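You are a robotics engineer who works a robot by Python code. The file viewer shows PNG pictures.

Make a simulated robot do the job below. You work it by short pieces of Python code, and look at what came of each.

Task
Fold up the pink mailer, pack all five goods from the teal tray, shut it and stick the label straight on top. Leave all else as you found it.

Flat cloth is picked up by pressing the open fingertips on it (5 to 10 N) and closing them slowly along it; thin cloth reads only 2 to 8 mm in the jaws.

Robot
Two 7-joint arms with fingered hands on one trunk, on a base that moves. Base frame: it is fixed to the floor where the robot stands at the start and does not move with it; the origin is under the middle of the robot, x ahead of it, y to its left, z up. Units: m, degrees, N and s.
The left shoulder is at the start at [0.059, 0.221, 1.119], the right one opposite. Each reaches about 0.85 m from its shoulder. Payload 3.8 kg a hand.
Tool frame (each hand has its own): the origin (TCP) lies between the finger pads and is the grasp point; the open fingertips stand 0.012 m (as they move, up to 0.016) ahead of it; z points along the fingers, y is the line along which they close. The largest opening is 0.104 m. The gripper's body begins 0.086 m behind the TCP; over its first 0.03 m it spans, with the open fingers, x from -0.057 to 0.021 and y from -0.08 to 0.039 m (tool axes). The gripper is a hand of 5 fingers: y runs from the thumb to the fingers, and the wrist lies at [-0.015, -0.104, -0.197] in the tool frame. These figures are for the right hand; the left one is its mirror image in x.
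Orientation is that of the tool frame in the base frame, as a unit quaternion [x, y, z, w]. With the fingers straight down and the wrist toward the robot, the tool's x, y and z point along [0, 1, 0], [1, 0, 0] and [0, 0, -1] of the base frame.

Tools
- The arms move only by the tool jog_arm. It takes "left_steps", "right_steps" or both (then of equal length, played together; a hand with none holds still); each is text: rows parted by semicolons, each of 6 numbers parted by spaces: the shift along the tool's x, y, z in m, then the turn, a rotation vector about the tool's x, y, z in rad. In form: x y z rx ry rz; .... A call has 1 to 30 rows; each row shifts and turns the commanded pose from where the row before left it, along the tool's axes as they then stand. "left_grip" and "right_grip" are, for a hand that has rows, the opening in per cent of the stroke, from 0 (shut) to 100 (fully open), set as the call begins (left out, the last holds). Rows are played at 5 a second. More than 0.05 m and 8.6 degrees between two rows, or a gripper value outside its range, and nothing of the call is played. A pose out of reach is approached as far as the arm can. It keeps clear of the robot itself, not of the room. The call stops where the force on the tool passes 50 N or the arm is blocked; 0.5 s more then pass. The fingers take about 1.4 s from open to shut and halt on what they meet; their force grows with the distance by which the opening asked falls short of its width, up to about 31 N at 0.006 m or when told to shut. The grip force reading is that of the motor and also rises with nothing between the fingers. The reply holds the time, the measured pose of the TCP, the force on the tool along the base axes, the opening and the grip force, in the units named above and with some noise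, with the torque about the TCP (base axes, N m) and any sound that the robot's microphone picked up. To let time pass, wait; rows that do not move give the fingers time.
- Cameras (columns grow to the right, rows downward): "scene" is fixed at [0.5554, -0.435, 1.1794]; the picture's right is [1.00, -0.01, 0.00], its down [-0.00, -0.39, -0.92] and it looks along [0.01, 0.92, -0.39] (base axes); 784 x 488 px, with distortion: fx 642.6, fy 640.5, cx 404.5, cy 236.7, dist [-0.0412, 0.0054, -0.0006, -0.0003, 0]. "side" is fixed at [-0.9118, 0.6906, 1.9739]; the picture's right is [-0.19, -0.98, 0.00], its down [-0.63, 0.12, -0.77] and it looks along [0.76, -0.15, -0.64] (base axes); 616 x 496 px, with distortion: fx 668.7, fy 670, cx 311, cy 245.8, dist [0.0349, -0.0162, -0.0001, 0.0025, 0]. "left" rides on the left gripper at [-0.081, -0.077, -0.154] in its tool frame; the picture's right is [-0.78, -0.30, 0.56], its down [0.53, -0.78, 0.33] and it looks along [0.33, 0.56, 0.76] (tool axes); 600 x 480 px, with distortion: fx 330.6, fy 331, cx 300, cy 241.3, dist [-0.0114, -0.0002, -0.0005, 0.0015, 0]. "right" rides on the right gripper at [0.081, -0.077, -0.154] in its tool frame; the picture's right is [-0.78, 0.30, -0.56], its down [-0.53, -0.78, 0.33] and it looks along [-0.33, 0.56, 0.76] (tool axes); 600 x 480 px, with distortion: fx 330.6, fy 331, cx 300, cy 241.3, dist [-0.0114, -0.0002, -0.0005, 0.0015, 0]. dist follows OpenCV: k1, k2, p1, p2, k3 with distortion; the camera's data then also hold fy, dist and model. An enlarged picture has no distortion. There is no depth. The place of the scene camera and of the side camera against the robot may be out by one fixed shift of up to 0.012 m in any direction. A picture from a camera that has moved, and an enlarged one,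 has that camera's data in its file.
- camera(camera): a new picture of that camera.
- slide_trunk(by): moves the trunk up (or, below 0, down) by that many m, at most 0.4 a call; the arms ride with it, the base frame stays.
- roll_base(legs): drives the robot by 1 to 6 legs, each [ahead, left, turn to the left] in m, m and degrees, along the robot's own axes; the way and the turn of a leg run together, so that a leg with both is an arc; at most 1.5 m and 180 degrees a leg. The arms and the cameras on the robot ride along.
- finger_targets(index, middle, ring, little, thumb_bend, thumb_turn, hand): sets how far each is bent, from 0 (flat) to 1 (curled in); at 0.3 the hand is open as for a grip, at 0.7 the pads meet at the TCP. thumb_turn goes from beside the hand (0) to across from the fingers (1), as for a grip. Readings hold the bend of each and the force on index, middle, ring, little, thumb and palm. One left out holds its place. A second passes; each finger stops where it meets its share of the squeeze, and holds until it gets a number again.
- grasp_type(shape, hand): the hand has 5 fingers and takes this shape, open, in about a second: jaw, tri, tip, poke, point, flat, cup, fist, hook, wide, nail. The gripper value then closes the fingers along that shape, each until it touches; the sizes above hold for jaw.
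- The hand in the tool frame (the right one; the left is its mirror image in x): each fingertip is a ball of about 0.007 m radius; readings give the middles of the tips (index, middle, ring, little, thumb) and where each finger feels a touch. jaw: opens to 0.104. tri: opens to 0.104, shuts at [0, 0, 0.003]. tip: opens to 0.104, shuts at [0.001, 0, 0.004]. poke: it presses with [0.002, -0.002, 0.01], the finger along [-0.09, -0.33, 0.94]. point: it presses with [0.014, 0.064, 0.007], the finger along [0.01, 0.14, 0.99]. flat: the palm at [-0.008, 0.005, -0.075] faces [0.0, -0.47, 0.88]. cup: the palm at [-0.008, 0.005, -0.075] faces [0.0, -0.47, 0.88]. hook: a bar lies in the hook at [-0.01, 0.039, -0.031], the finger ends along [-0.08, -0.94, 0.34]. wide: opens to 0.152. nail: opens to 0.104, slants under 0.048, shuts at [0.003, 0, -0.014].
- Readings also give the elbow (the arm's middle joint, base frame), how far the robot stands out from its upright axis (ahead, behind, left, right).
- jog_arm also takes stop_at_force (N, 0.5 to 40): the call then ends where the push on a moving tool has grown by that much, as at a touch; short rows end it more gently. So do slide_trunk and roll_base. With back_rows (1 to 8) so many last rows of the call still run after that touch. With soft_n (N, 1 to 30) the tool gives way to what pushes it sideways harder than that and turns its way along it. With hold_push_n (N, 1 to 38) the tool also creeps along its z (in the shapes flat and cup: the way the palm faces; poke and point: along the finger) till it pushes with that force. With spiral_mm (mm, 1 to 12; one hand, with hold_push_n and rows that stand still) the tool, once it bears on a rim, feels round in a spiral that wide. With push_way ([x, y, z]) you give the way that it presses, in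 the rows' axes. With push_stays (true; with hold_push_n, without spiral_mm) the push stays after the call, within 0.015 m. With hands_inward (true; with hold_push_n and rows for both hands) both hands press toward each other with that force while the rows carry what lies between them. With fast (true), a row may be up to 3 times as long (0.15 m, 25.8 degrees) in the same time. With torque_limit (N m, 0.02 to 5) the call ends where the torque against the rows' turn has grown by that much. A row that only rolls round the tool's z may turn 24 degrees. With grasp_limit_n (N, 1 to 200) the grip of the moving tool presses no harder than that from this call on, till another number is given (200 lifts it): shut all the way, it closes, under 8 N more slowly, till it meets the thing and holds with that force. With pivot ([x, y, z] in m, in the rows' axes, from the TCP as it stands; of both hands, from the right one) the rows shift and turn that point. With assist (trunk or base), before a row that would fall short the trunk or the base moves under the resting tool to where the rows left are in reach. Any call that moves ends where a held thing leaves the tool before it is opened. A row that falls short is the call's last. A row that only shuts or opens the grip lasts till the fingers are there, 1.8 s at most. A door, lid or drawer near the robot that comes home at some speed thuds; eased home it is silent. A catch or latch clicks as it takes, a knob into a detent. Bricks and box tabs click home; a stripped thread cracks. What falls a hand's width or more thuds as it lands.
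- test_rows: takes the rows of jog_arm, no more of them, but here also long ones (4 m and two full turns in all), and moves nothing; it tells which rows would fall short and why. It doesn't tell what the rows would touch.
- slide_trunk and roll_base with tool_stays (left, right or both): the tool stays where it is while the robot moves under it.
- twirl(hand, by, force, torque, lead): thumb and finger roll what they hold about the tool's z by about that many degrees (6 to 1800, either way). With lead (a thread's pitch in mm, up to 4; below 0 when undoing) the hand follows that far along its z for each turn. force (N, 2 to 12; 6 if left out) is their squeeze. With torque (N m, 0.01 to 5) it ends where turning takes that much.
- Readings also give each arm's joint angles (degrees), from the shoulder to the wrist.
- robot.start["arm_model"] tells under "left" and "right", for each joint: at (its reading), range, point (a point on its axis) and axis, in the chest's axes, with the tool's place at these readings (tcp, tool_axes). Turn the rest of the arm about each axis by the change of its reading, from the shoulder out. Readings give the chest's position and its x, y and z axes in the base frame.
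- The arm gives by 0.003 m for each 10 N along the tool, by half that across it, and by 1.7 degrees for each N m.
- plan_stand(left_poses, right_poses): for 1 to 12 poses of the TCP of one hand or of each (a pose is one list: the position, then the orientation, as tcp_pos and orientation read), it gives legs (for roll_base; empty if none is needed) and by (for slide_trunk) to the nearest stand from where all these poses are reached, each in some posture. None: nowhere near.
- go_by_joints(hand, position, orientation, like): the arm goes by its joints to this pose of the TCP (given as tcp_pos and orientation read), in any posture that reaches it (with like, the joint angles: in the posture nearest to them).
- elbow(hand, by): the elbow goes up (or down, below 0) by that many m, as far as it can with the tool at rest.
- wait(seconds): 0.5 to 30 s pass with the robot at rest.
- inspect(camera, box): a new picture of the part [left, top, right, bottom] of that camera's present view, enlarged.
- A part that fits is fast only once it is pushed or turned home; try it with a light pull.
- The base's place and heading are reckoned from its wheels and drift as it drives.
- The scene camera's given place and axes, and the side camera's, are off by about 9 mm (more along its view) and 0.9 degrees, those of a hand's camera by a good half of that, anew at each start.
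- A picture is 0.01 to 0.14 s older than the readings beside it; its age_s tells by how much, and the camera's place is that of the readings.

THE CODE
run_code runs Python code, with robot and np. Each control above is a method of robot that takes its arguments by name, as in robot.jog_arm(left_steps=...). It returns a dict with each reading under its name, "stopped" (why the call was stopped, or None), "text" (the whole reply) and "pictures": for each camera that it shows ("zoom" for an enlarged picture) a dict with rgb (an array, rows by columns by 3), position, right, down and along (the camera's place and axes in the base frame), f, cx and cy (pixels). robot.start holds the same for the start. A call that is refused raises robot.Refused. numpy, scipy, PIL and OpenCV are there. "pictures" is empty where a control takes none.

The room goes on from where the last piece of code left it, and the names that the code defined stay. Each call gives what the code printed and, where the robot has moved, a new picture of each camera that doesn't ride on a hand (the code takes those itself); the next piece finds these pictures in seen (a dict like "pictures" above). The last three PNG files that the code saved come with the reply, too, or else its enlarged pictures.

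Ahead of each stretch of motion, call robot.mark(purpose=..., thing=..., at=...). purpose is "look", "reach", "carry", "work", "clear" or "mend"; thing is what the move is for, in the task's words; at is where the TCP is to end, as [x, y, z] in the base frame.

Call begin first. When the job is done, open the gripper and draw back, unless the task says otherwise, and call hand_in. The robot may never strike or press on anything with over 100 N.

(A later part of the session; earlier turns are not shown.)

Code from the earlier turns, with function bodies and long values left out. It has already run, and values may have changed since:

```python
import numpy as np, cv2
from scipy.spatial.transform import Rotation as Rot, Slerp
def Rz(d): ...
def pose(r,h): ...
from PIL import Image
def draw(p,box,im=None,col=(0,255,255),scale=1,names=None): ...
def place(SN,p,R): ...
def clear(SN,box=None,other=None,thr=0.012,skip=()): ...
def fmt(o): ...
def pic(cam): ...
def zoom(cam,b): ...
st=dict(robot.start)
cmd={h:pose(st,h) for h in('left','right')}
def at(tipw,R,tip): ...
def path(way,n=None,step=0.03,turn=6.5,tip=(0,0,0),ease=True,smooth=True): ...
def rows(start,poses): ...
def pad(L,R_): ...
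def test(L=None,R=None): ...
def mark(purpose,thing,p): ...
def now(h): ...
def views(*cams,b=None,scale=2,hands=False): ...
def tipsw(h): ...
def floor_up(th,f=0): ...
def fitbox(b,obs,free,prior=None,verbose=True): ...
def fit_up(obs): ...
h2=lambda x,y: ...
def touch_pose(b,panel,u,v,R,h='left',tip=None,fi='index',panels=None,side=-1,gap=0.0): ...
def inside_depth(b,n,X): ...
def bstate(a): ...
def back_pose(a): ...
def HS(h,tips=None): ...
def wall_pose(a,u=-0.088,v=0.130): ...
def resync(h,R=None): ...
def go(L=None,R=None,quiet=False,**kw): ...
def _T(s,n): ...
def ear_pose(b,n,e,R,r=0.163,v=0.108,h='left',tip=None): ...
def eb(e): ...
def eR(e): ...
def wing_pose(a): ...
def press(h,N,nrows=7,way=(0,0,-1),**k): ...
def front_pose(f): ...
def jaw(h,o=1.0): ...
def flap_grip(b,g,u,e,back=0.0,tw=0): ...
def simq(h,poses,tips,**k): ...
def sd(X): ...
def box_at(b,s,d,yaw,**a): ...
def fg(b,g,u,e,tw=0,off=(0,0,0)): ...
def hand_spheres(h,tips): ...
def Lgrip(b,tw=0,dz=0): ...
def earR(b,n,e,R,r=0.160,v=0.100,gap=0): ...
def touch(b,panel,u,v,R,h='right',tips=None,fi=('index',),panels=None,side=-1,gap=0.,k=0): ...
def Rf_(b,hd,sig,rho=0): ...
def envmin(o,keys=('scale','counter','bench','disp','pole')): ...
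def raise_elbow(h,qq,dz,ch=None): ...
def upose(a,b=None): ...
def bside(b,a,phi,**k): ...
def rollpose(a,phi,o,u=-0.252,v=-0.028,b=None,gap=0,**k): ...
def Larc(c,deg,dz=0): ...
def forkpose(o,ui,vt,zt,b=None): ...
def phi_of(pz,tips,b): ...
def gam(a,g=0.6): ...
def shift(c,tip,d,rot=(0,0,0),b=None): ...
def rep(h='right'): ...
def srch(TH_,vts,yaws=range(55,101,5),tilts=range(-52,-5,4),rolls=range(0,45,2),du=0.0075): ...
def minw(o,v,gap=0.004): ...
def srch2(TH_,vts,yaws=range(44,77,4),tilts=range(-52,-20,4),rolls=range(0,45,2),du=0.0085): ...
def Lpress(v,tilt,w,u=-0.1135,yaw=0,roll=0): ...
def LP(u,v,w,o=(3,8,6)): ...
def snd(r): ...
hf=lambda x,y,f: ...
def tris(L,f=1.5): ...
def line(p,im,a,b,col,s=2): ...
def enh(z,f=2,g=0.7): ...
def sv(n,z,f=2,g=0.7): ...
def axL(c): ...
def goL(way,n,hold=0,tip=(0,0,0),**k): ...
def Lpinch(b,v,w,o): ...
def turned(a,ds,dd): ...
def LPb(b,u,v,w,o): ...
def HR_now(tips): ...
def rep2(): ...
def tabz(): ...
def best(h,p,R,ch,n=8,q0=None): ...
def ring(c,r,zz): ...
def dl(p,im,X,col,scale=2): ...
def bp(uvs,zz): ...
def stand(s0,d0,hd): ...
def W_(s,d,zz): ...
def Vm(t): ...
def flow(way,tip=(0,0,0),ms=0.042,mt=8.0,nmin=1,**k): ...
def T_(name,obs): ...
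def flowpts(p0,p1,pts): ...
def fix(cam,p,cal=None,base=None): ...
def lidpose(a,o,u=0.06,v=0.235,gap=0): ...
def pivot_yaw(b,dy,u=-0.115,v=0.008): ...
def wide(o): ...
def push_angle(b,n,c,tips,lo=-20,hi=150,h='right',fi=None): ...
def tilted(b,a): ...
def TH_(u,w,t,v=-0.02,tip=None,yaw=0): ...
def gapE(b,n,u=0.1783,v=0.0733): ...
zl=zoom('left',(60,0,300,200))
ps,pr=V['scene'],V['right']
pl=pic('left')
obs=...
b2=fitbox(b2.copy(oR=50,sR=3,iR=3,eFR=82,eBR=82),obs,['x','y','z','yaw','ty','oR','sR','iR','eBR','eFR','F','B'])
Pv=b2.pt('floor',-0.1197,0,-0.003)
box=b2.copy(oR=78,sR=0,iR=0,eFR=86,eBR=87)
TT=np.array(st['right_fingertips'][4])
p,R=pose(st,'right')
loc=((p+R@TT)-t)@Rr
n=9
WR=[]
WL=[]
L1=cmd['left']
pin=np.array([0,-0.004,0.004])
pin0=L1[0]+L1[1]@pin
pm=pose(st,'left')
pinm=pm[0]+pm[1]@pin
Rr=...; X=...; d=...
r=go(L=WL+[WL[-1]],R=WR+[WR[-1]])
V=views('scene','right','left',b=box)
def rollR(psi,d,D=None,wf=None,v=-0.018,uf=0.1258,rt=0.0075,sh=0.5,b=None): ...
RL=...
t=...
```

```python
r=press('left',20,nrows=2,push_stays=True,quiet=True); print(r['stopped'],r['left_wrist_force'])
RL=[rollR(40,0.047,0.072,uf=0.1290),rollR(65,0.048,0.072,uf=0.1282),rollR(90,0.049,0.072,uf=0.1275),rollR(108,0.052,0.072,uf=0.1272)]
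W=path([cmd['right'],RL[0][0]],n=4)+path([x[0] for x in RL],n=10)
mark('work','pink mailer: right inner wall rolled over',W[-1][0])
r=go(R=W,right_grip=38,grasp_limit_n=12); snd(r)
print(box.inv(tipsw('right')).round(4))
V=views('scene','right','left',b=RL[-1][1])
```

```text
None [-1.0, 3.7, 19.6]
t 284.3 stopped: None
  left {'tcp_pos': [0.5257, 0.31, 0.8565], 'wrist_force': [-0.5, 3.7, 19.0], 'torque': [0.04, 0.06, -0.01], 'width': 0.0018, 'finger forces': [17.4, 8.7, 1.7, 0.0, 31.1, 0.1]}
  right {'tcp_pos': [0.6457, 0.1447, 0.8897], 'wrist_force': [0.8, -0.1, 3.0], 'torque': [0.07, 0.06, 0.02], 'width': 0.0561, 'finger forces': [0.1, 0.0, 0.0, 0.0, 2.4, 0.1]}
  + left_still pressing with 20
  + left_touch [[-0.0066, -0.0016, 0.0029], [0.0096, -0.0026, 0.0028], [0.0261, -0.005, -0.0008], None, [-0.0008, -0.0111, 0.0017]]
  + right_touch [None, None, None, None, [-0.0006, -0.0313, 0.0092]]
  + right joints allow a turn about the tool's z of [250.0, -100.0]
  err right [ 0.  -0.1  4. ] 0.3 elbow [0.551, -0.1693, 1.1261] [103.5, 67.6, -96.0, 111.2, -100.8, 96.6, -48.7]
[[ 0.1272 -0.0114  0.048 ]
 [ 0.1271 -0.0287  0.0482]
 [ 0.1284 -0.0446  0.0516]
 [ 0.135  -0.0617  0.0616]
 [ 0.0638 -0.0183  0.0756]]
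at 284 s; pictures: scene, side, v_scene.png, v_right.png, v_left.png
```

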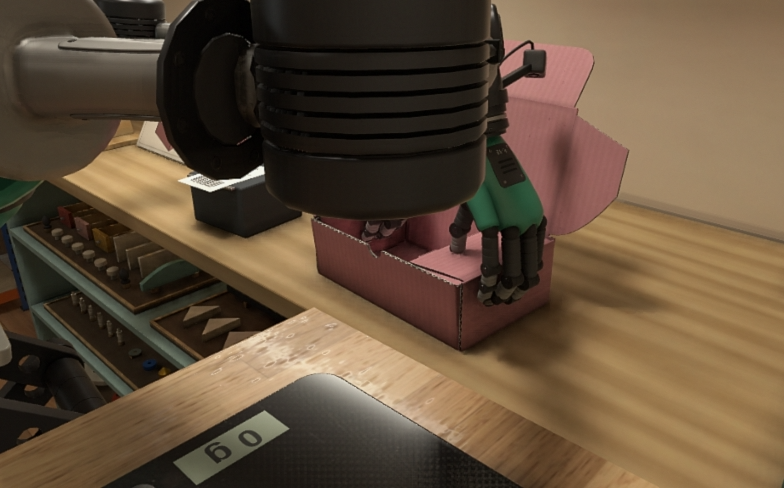

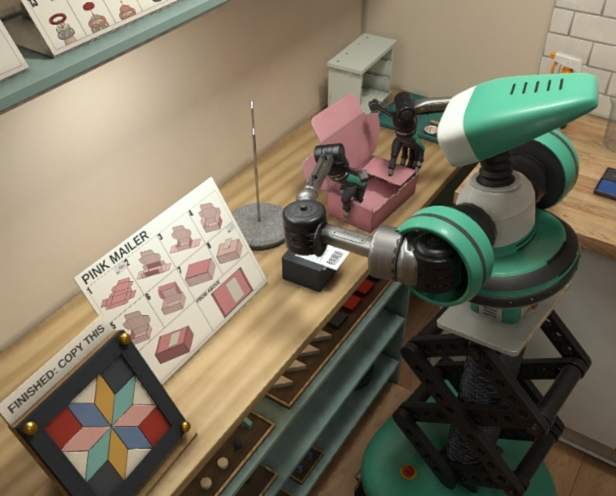

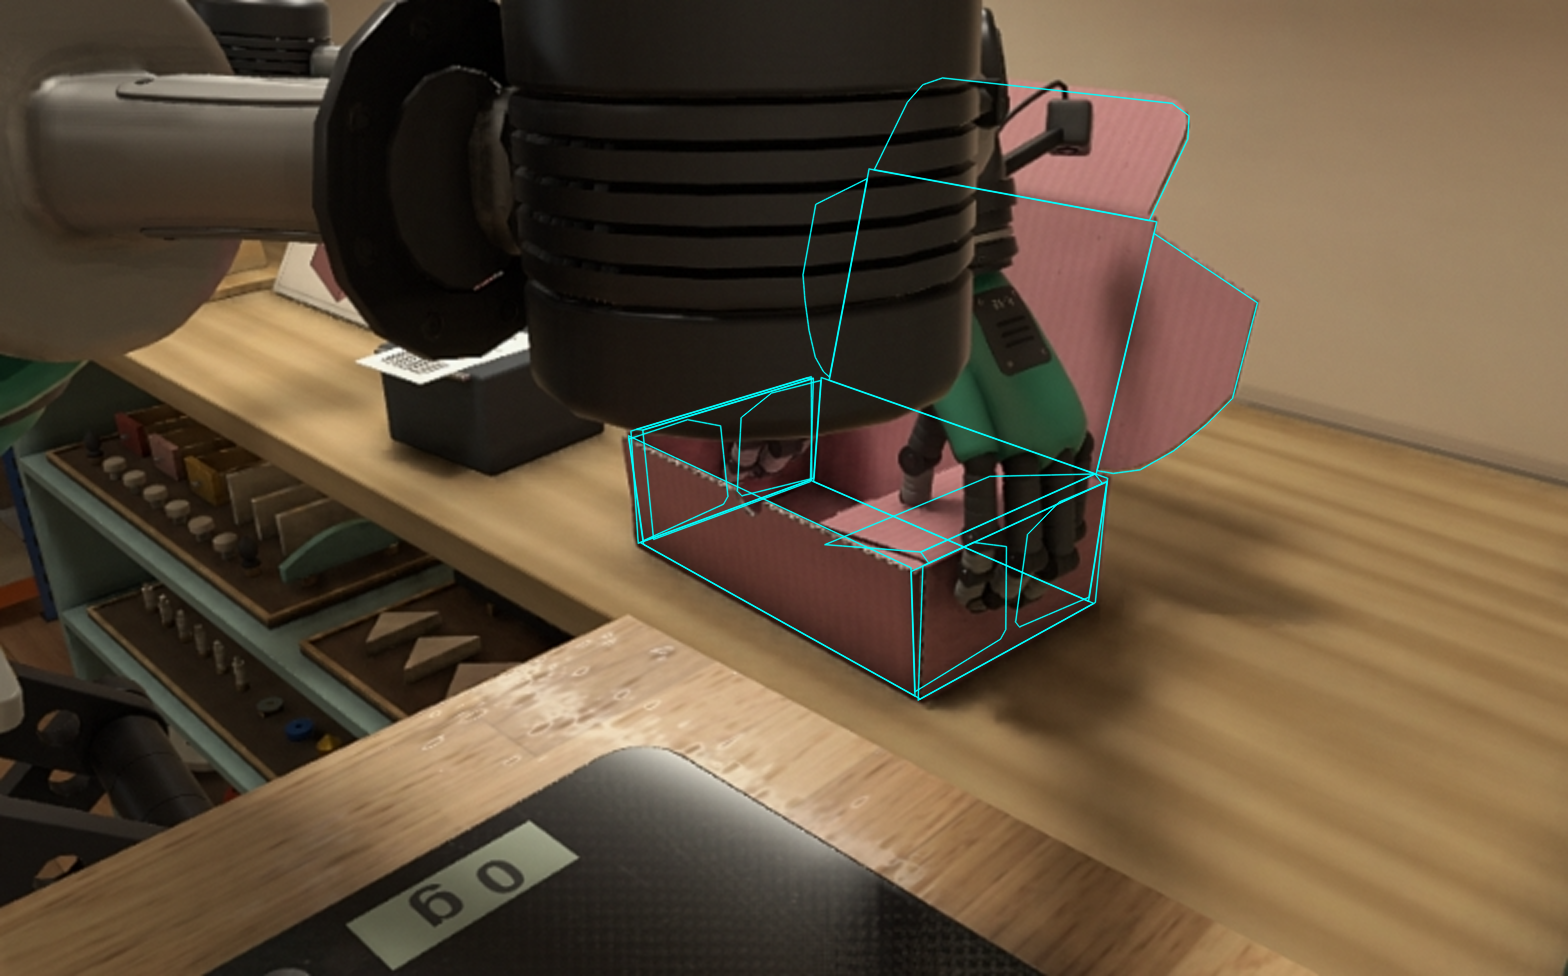

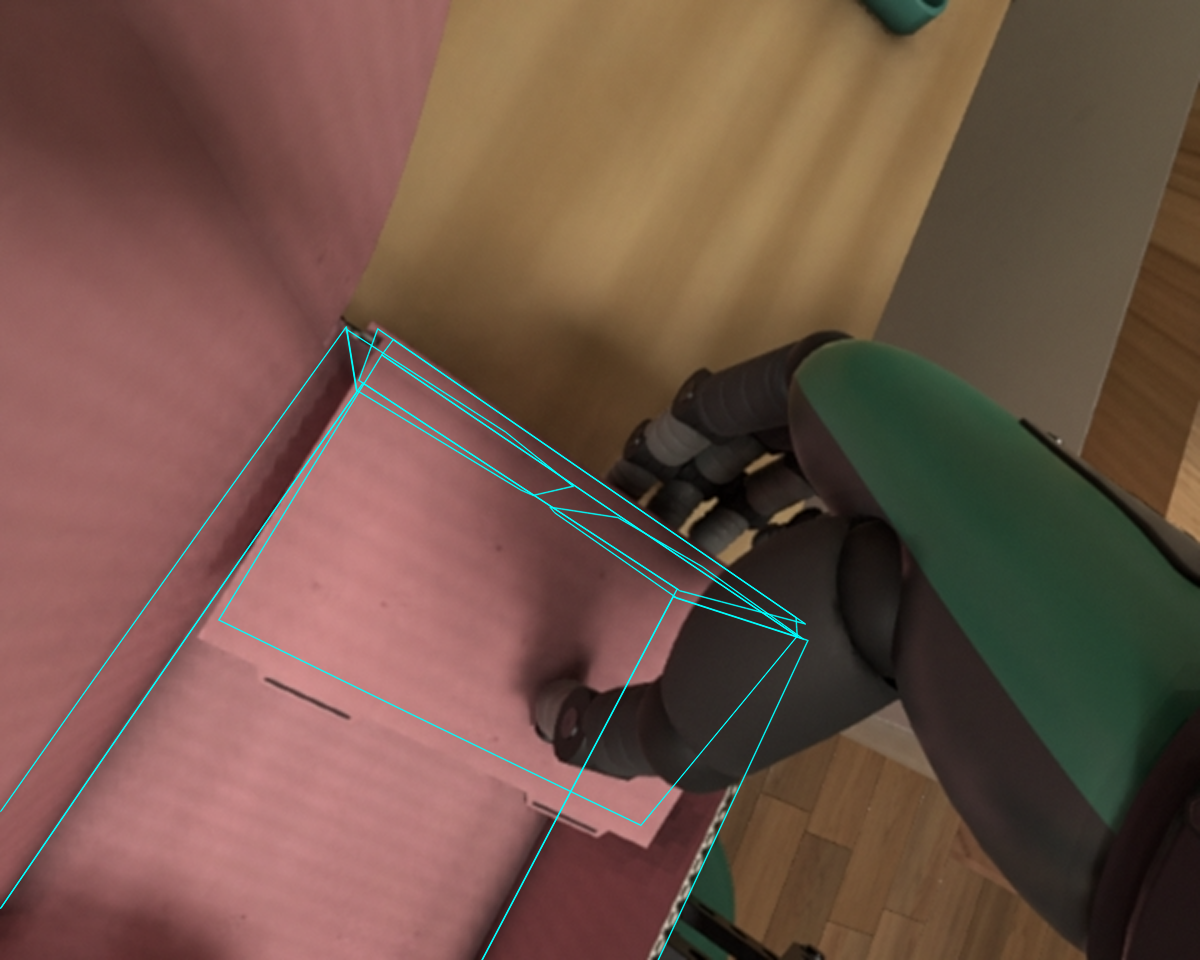

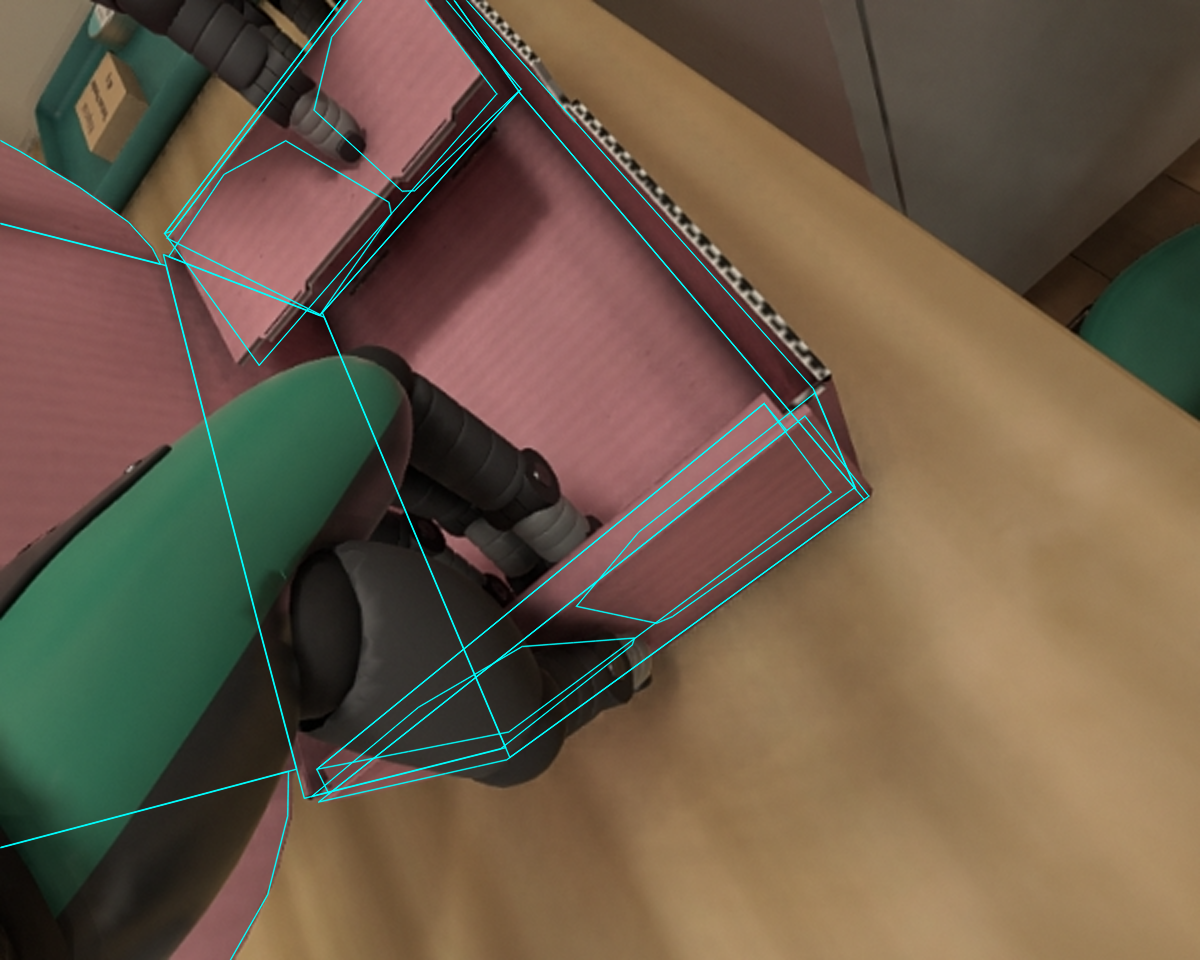

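```python
RL=[rollR(120,0.052,None,0.036,uf=0.1255),rollR(137,0.054,None,0.030,uf=0.1250)]
for x in RL: print(round(x[2],4),round((x[2]-0.014)/0.152*100),round(x[3]))
W=path([cmd['right']]+[x[0] for x in RL],n=6)
def repR():
    p,R=pose(st,'right'); print('R ff',st['right_finger forces'],'w',st['right_width'],'F',(np.array(st['right_wrist_force'])@Rz(box.yaw)).round(1),'tips',box.inv(tipsw('right'))[[0,1,4]].round(4).tolist(),'touch',[None if t is None else box.inv(p+R@np.array(t))[0].round(4).tolist() for t in st.get('right_touch',[])],'LF',(np.array(st['left_wrist_force'])@Rz(box.yaw)).round(1))
r=go(R=W,right_grip=27,grasp_limit_n=9,quiet=True); print(r['stopped']); snd(r); repR()
V=views('scene','right',b=None)
```

```text
0.0669 35 -21
0.058 29 -14
None
R ff [2.7, 1.1, 0.0, 0.0, 2.7, 0.0] w 0.0418 F [1.9 0.  3.1] tips [[0.1259, -0.0112, 0.0332], [0.1268, -0.0283, 0.0335], [0.0726, -0.0179, 0.0478]] touch [[0.1203, -0.011, 0.0336], [0.1208, -0.0285, 0.0339], None, None, [0.0764, -0.0165, 0.0432]] LF [-2.9  0.6 22.3]
at 286 s; pictures: scene, side, v_scene.png, v_right.png
```

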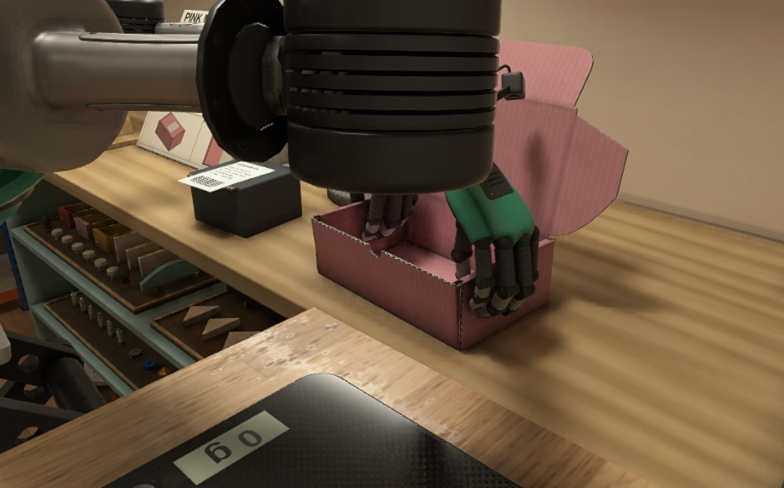

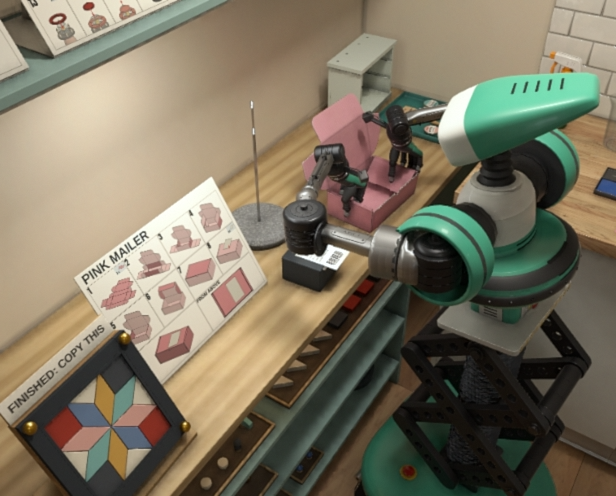

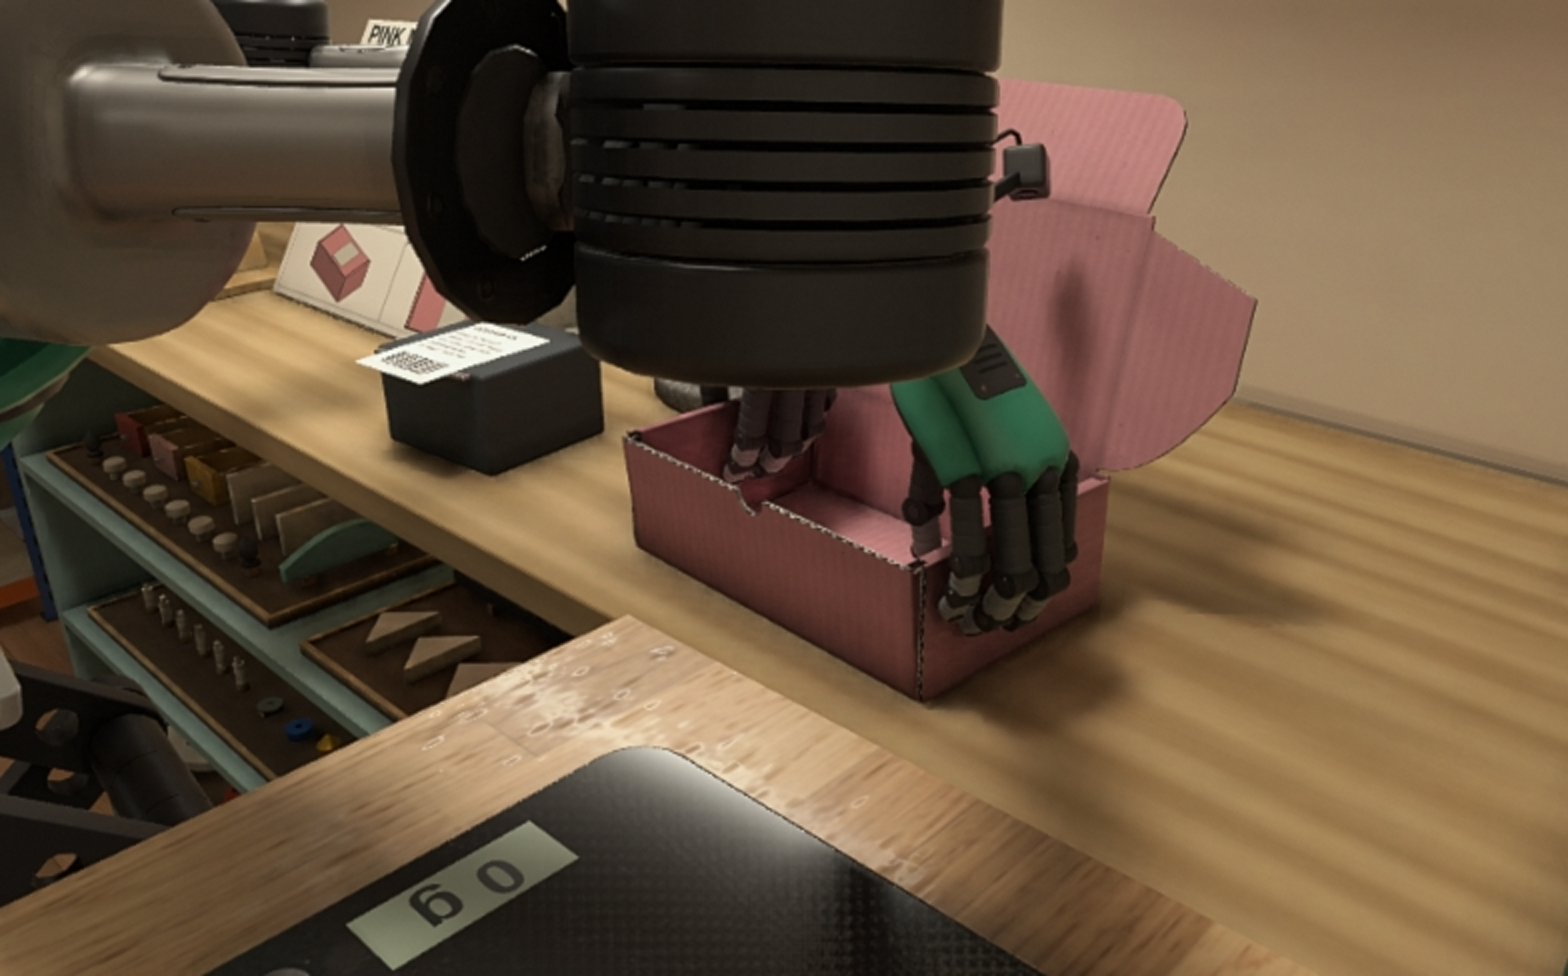

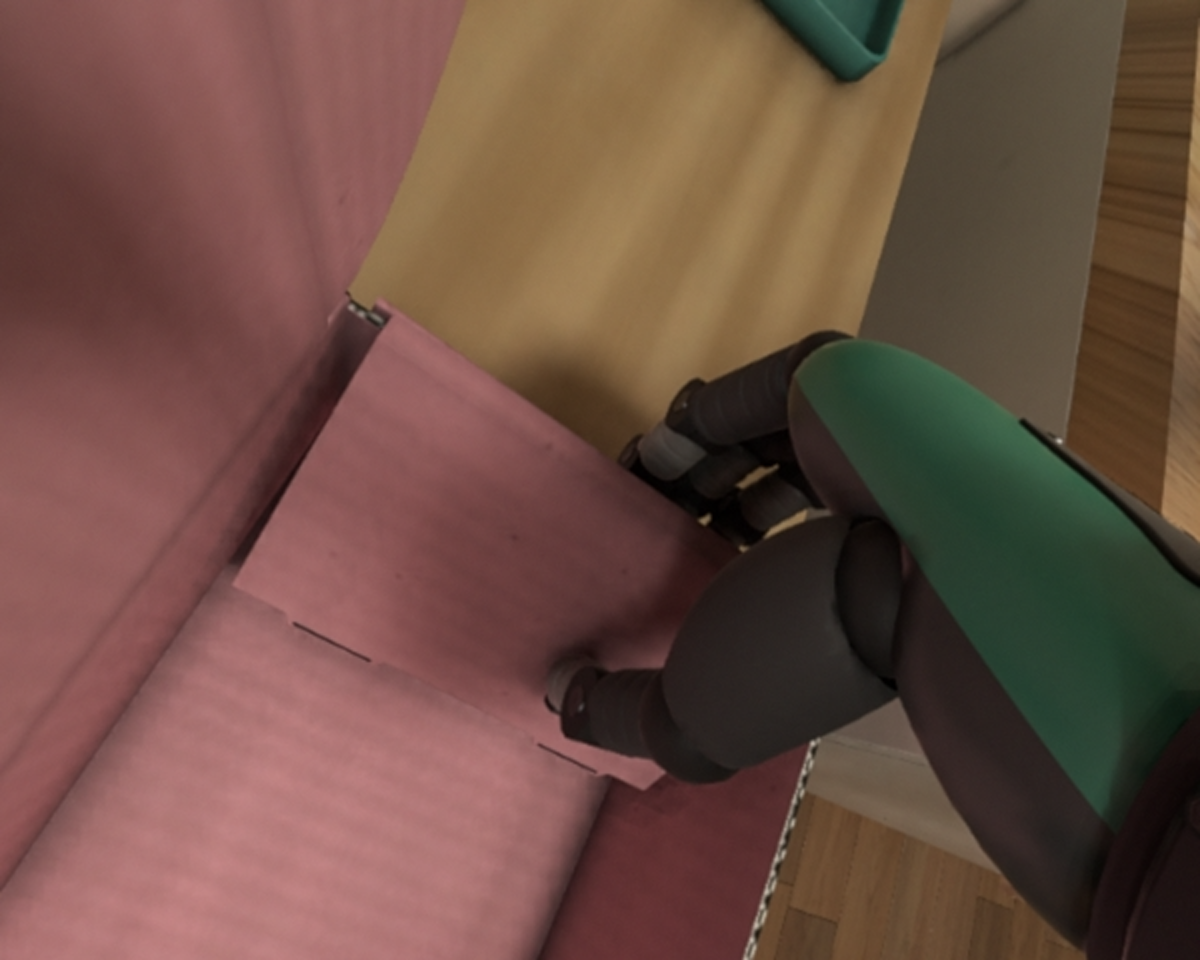

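```python
x=rollR(160,0.051,None,0.024,uf=0.1250); print(x[2],(x[2]-0.014)/0.152*100,x[3])
r=go(R=path([cmd['right'],x[0]],n=5),right_grip=16,quiet=True); print(r['stopped']); snd(r); repR()
z1=zoom('right',(150,130,260,200)); sv('z1.png',z1,1,0.6)
x=rollR(180,0.052,None,0.020,uf=0.1252); print(x[2],(x[2]-0.014)/0.152*100,x[3])
r=go(R=path([cmd['right'],x[0]],n=5)+[x[0]]*3,right_grip=2,grasp_limit_n=10,quiet=True); print(r['stopped']); snd(r); repR()
V=views('right','left',b=None)
```

```text
0.0398389810041751 16.999329608009937 -9.801059096490969
None
R ff [3.5, 1.0, 0.0, 0.1, 2.7, 0.0] w 0.0301 F [ 1.8 -1.1  2.9] tips [[0.1243, -0.0125, 0.0279], [0.1256, -0.0295, 0.0282], [0.0882, -0.0184, 0.0349]] touch [[0.1189, -0.0133, 0.0277], [0.1194, -0.0292, 0.0281], None, None, [0.0957, -0.0172, 0.0335]] LF [-4.3  1.3 21.5]
0.022787381096233985 5.781171773838148 -6.240537692559766
None
R ff [3.0, 0.9, 0.0, 0.1, 10.7, 0.0] w 0.0214 F [-4.5 -1.3  9.2] tips [[0.1256, -0.0122, 0.028], [0.1274, -0.0284, 0.0267], [0.0952, -0.0172, 0.0313]] touch [[0.1209, -0.012, 0.0275], [0.1214, -0.0282, 0.0276], None, None, [0.1015, -0.0174, 0.0306]] LF [-1.   1.6 19.8]
at 290 s; pictures: scene, side, z1.png, v_right.png, v_left.png
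```

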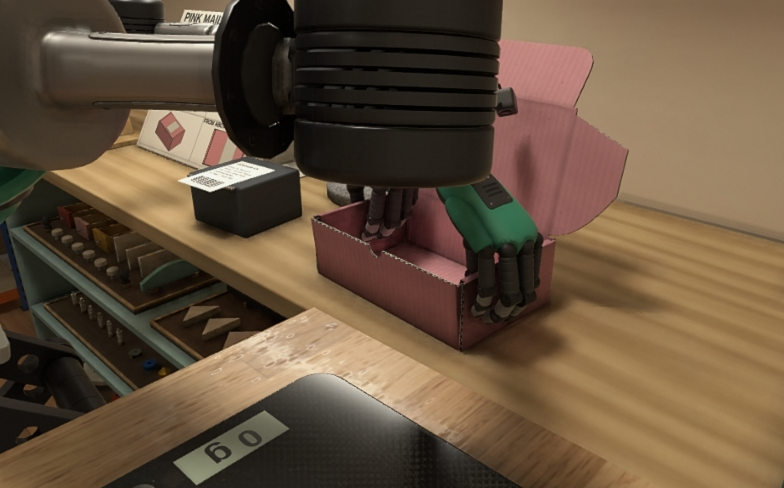

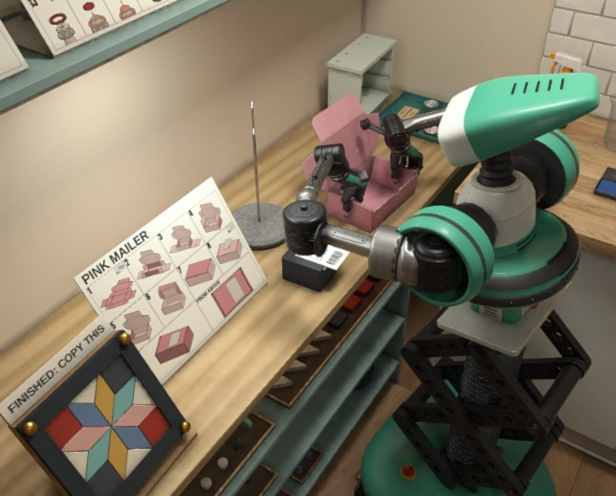

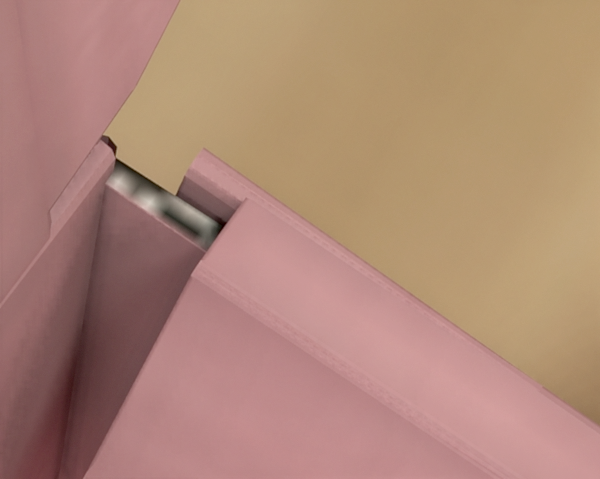

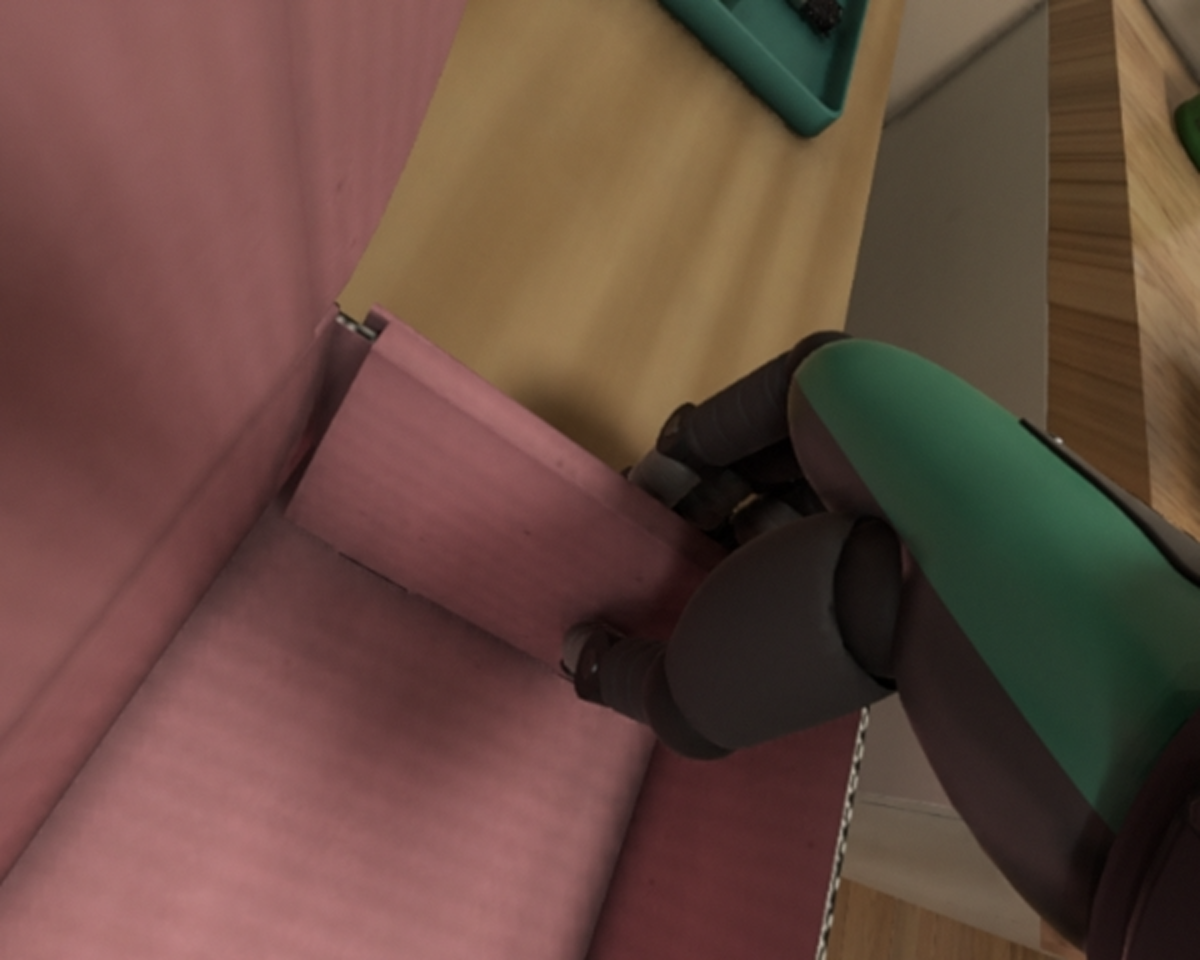

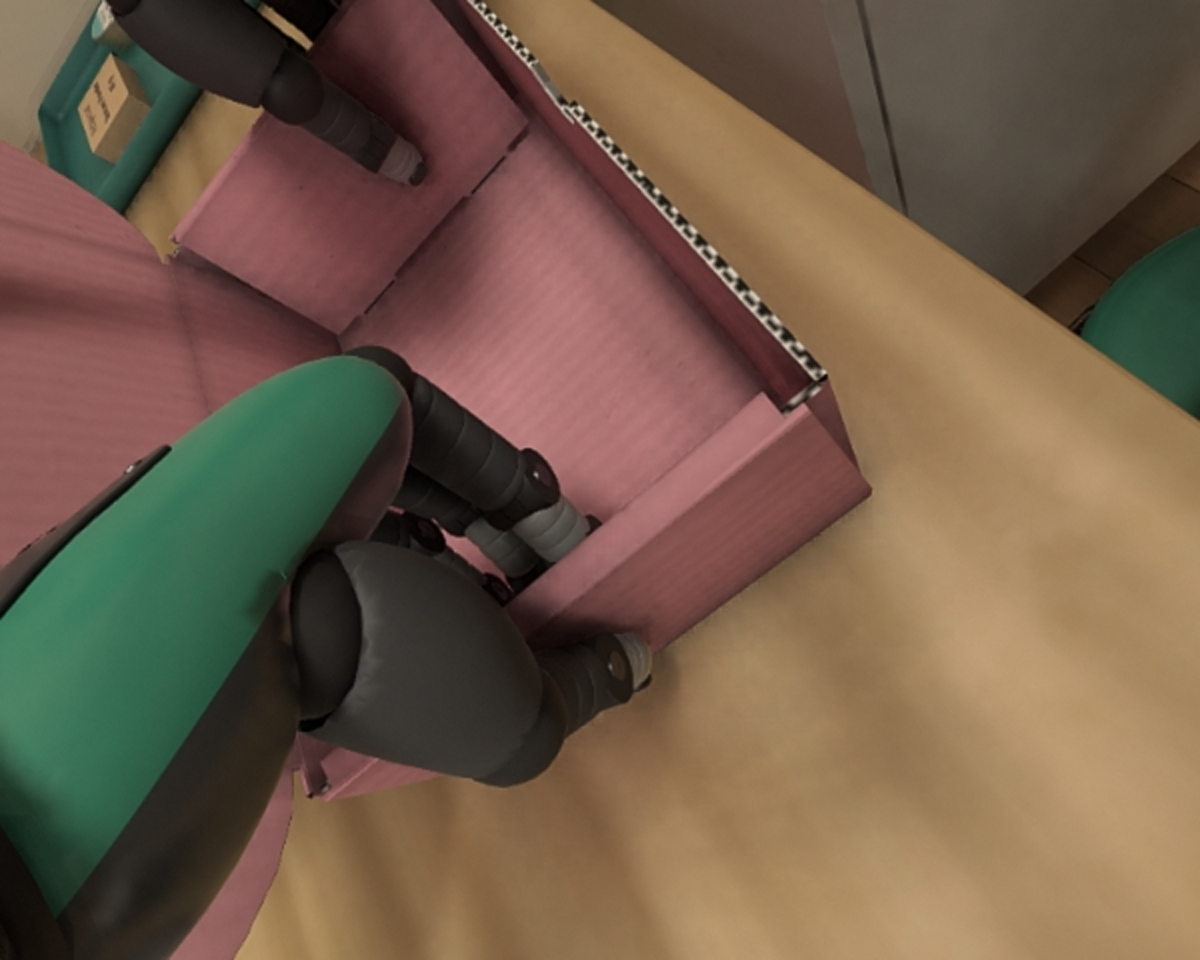

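```python
c=shift(cmd['right'],np.zeros(3),(-0.001,0,0.004))
r=go(R=path([cmd['right'],c],n=2)+[c]*5,right_grip=0,grasp_limit_n=24,quiet=True); print(r['stopped']); snd(r); repR()
zl=zoom('left',(150,40,290,190)); sv('z1.png',zl,2,0.6)
V=views('right',b=None)
```

```text
None
R ff [9.7, 3.7, 1.6, 0.0, 19.4, 0.0] w 0.0178 F [-3.3 -1.6  3.6] tips [[0.1244, -0.011, 0.0287], [0.1259, -0.0283, 0.0285], [0.0971, -0.017, 0.0336]] touch [[0.1213, -0.011, 0.0302], [0.1204, -0.0284, 0.0298], [0.1201, -0.0449, 0.0325], None, [0.1033, -0.0171, 0.0324]] LF [-1.2  1.6 20.1]
at 292 s; pictures: scene, side, z1.png, v_right.png
```

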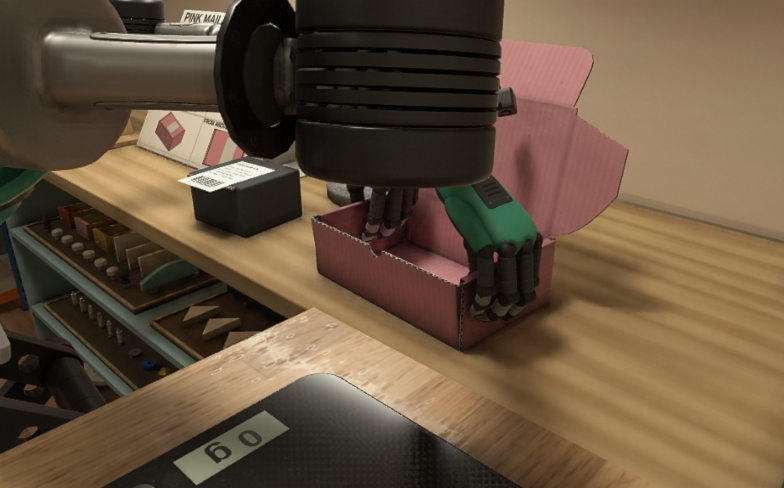

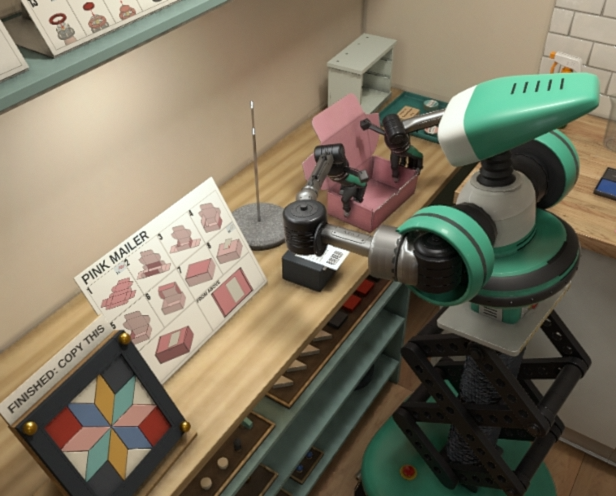

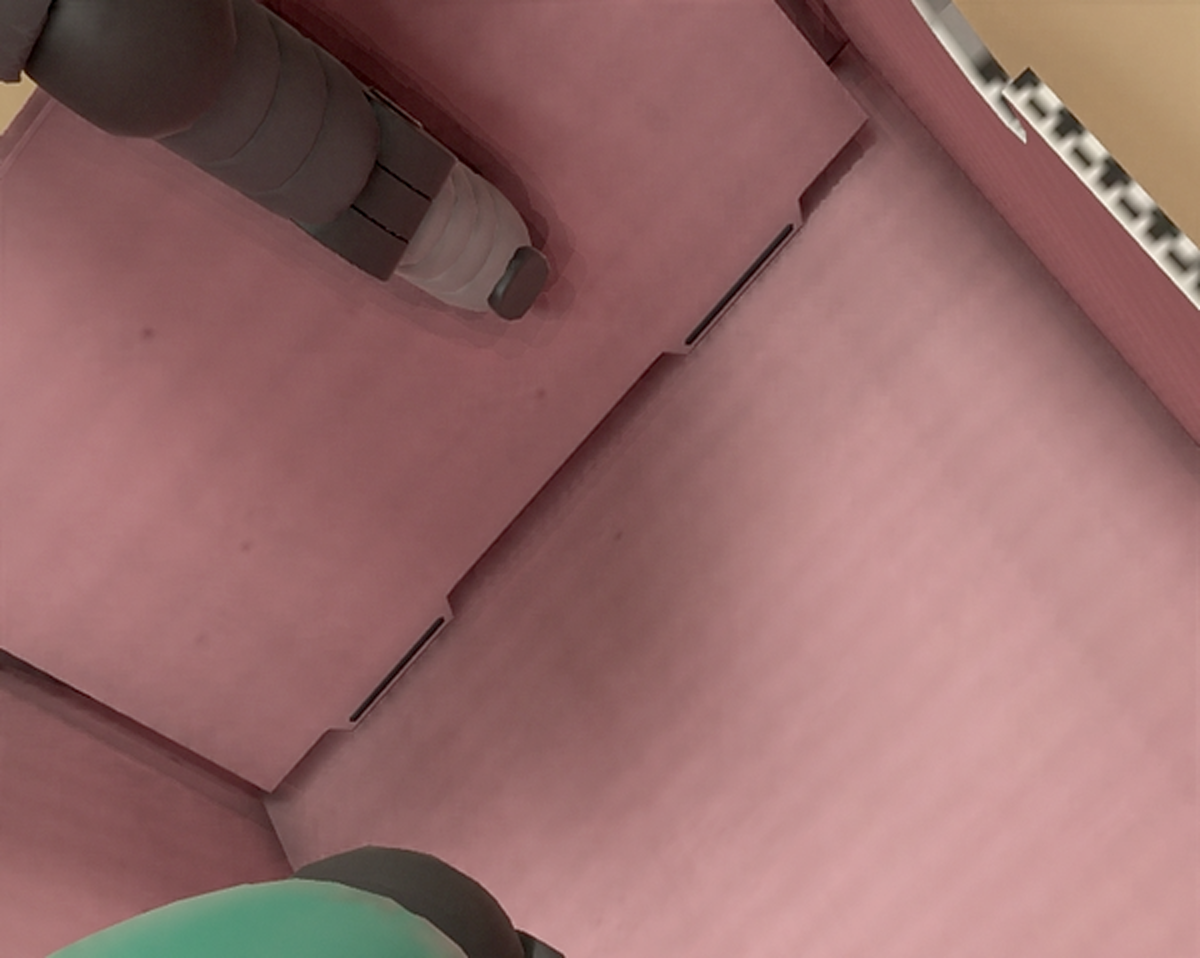

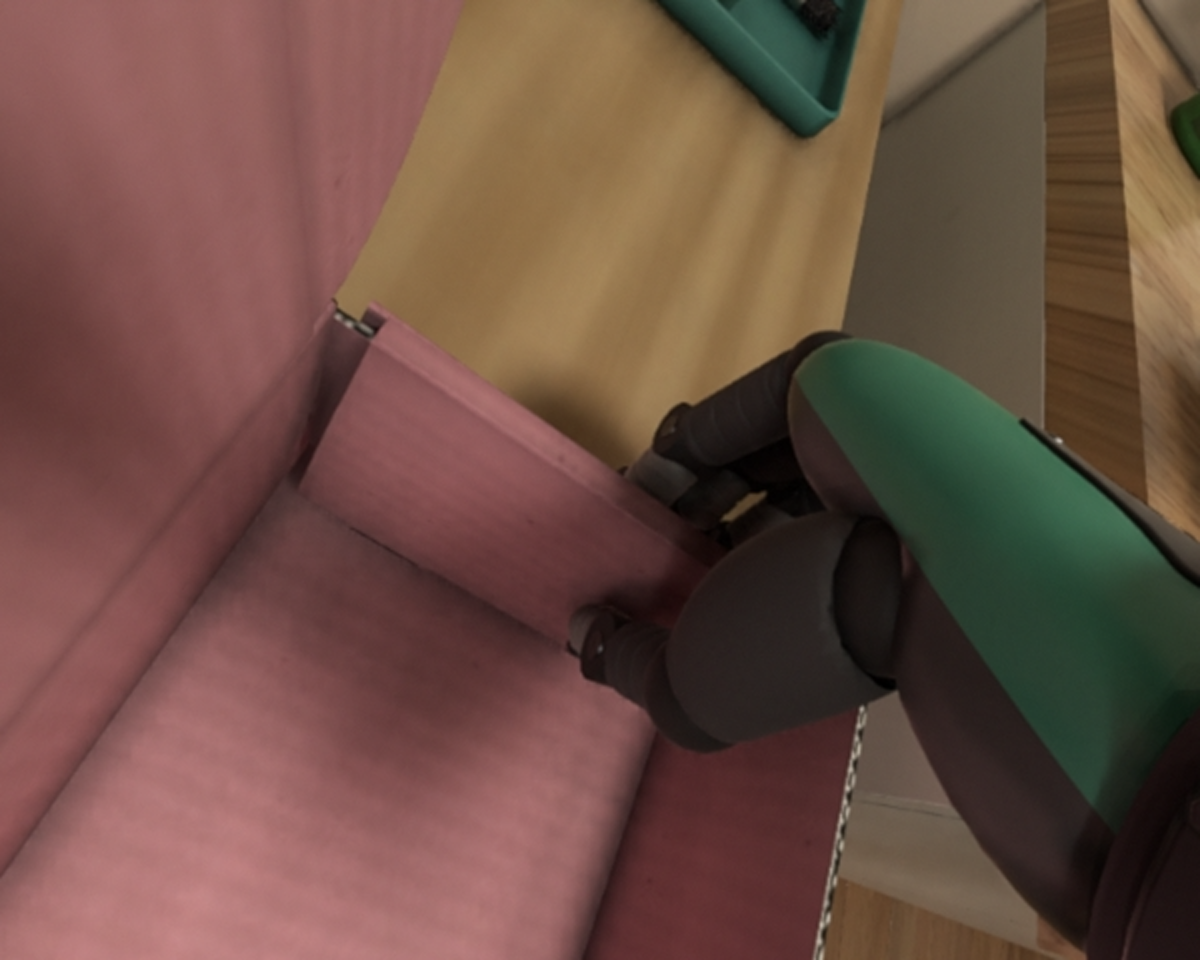

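```python
c=shift(cmd['right'],np.zeros(3),(0.001,0,0.003))
r=go(R=path([cmd['right'],c],n=3)+[c]*6,right_grip=0,grasp_limit_n=200,quiet=True); print(r['stopped']); snd(r); repR()
zl=zoom('left',(150,40,290,190)); sv('z1.png',zl,2,0.6)
z2=zoom('right',(140,130,280,290)); sv('z2.png',z2,1,0.6)
```

```text
None
R ff [14.4, 7.8, 1.9, 1.7, 23.7, 0.0] w 0.0071 F [2.3 1.1 0.7] tips [[0.1242, -0.0134, 0.0304], [0.1246, -0.0286, 0.0305], [0.1059, -0.0177, 0.0325]] touch [[0.1204, -0.0129, 0.0302], [0.12, -0.0287, 0.031], [0.1205, -0.0448, 0.0358], [0.1203, -0.0607, 0.0463], [0.1098, -0.0174, 0.0341]] LF [-2.1  0.4 21. ]
at 295 s; pictures: scene, side, z1.png, z2.png
```

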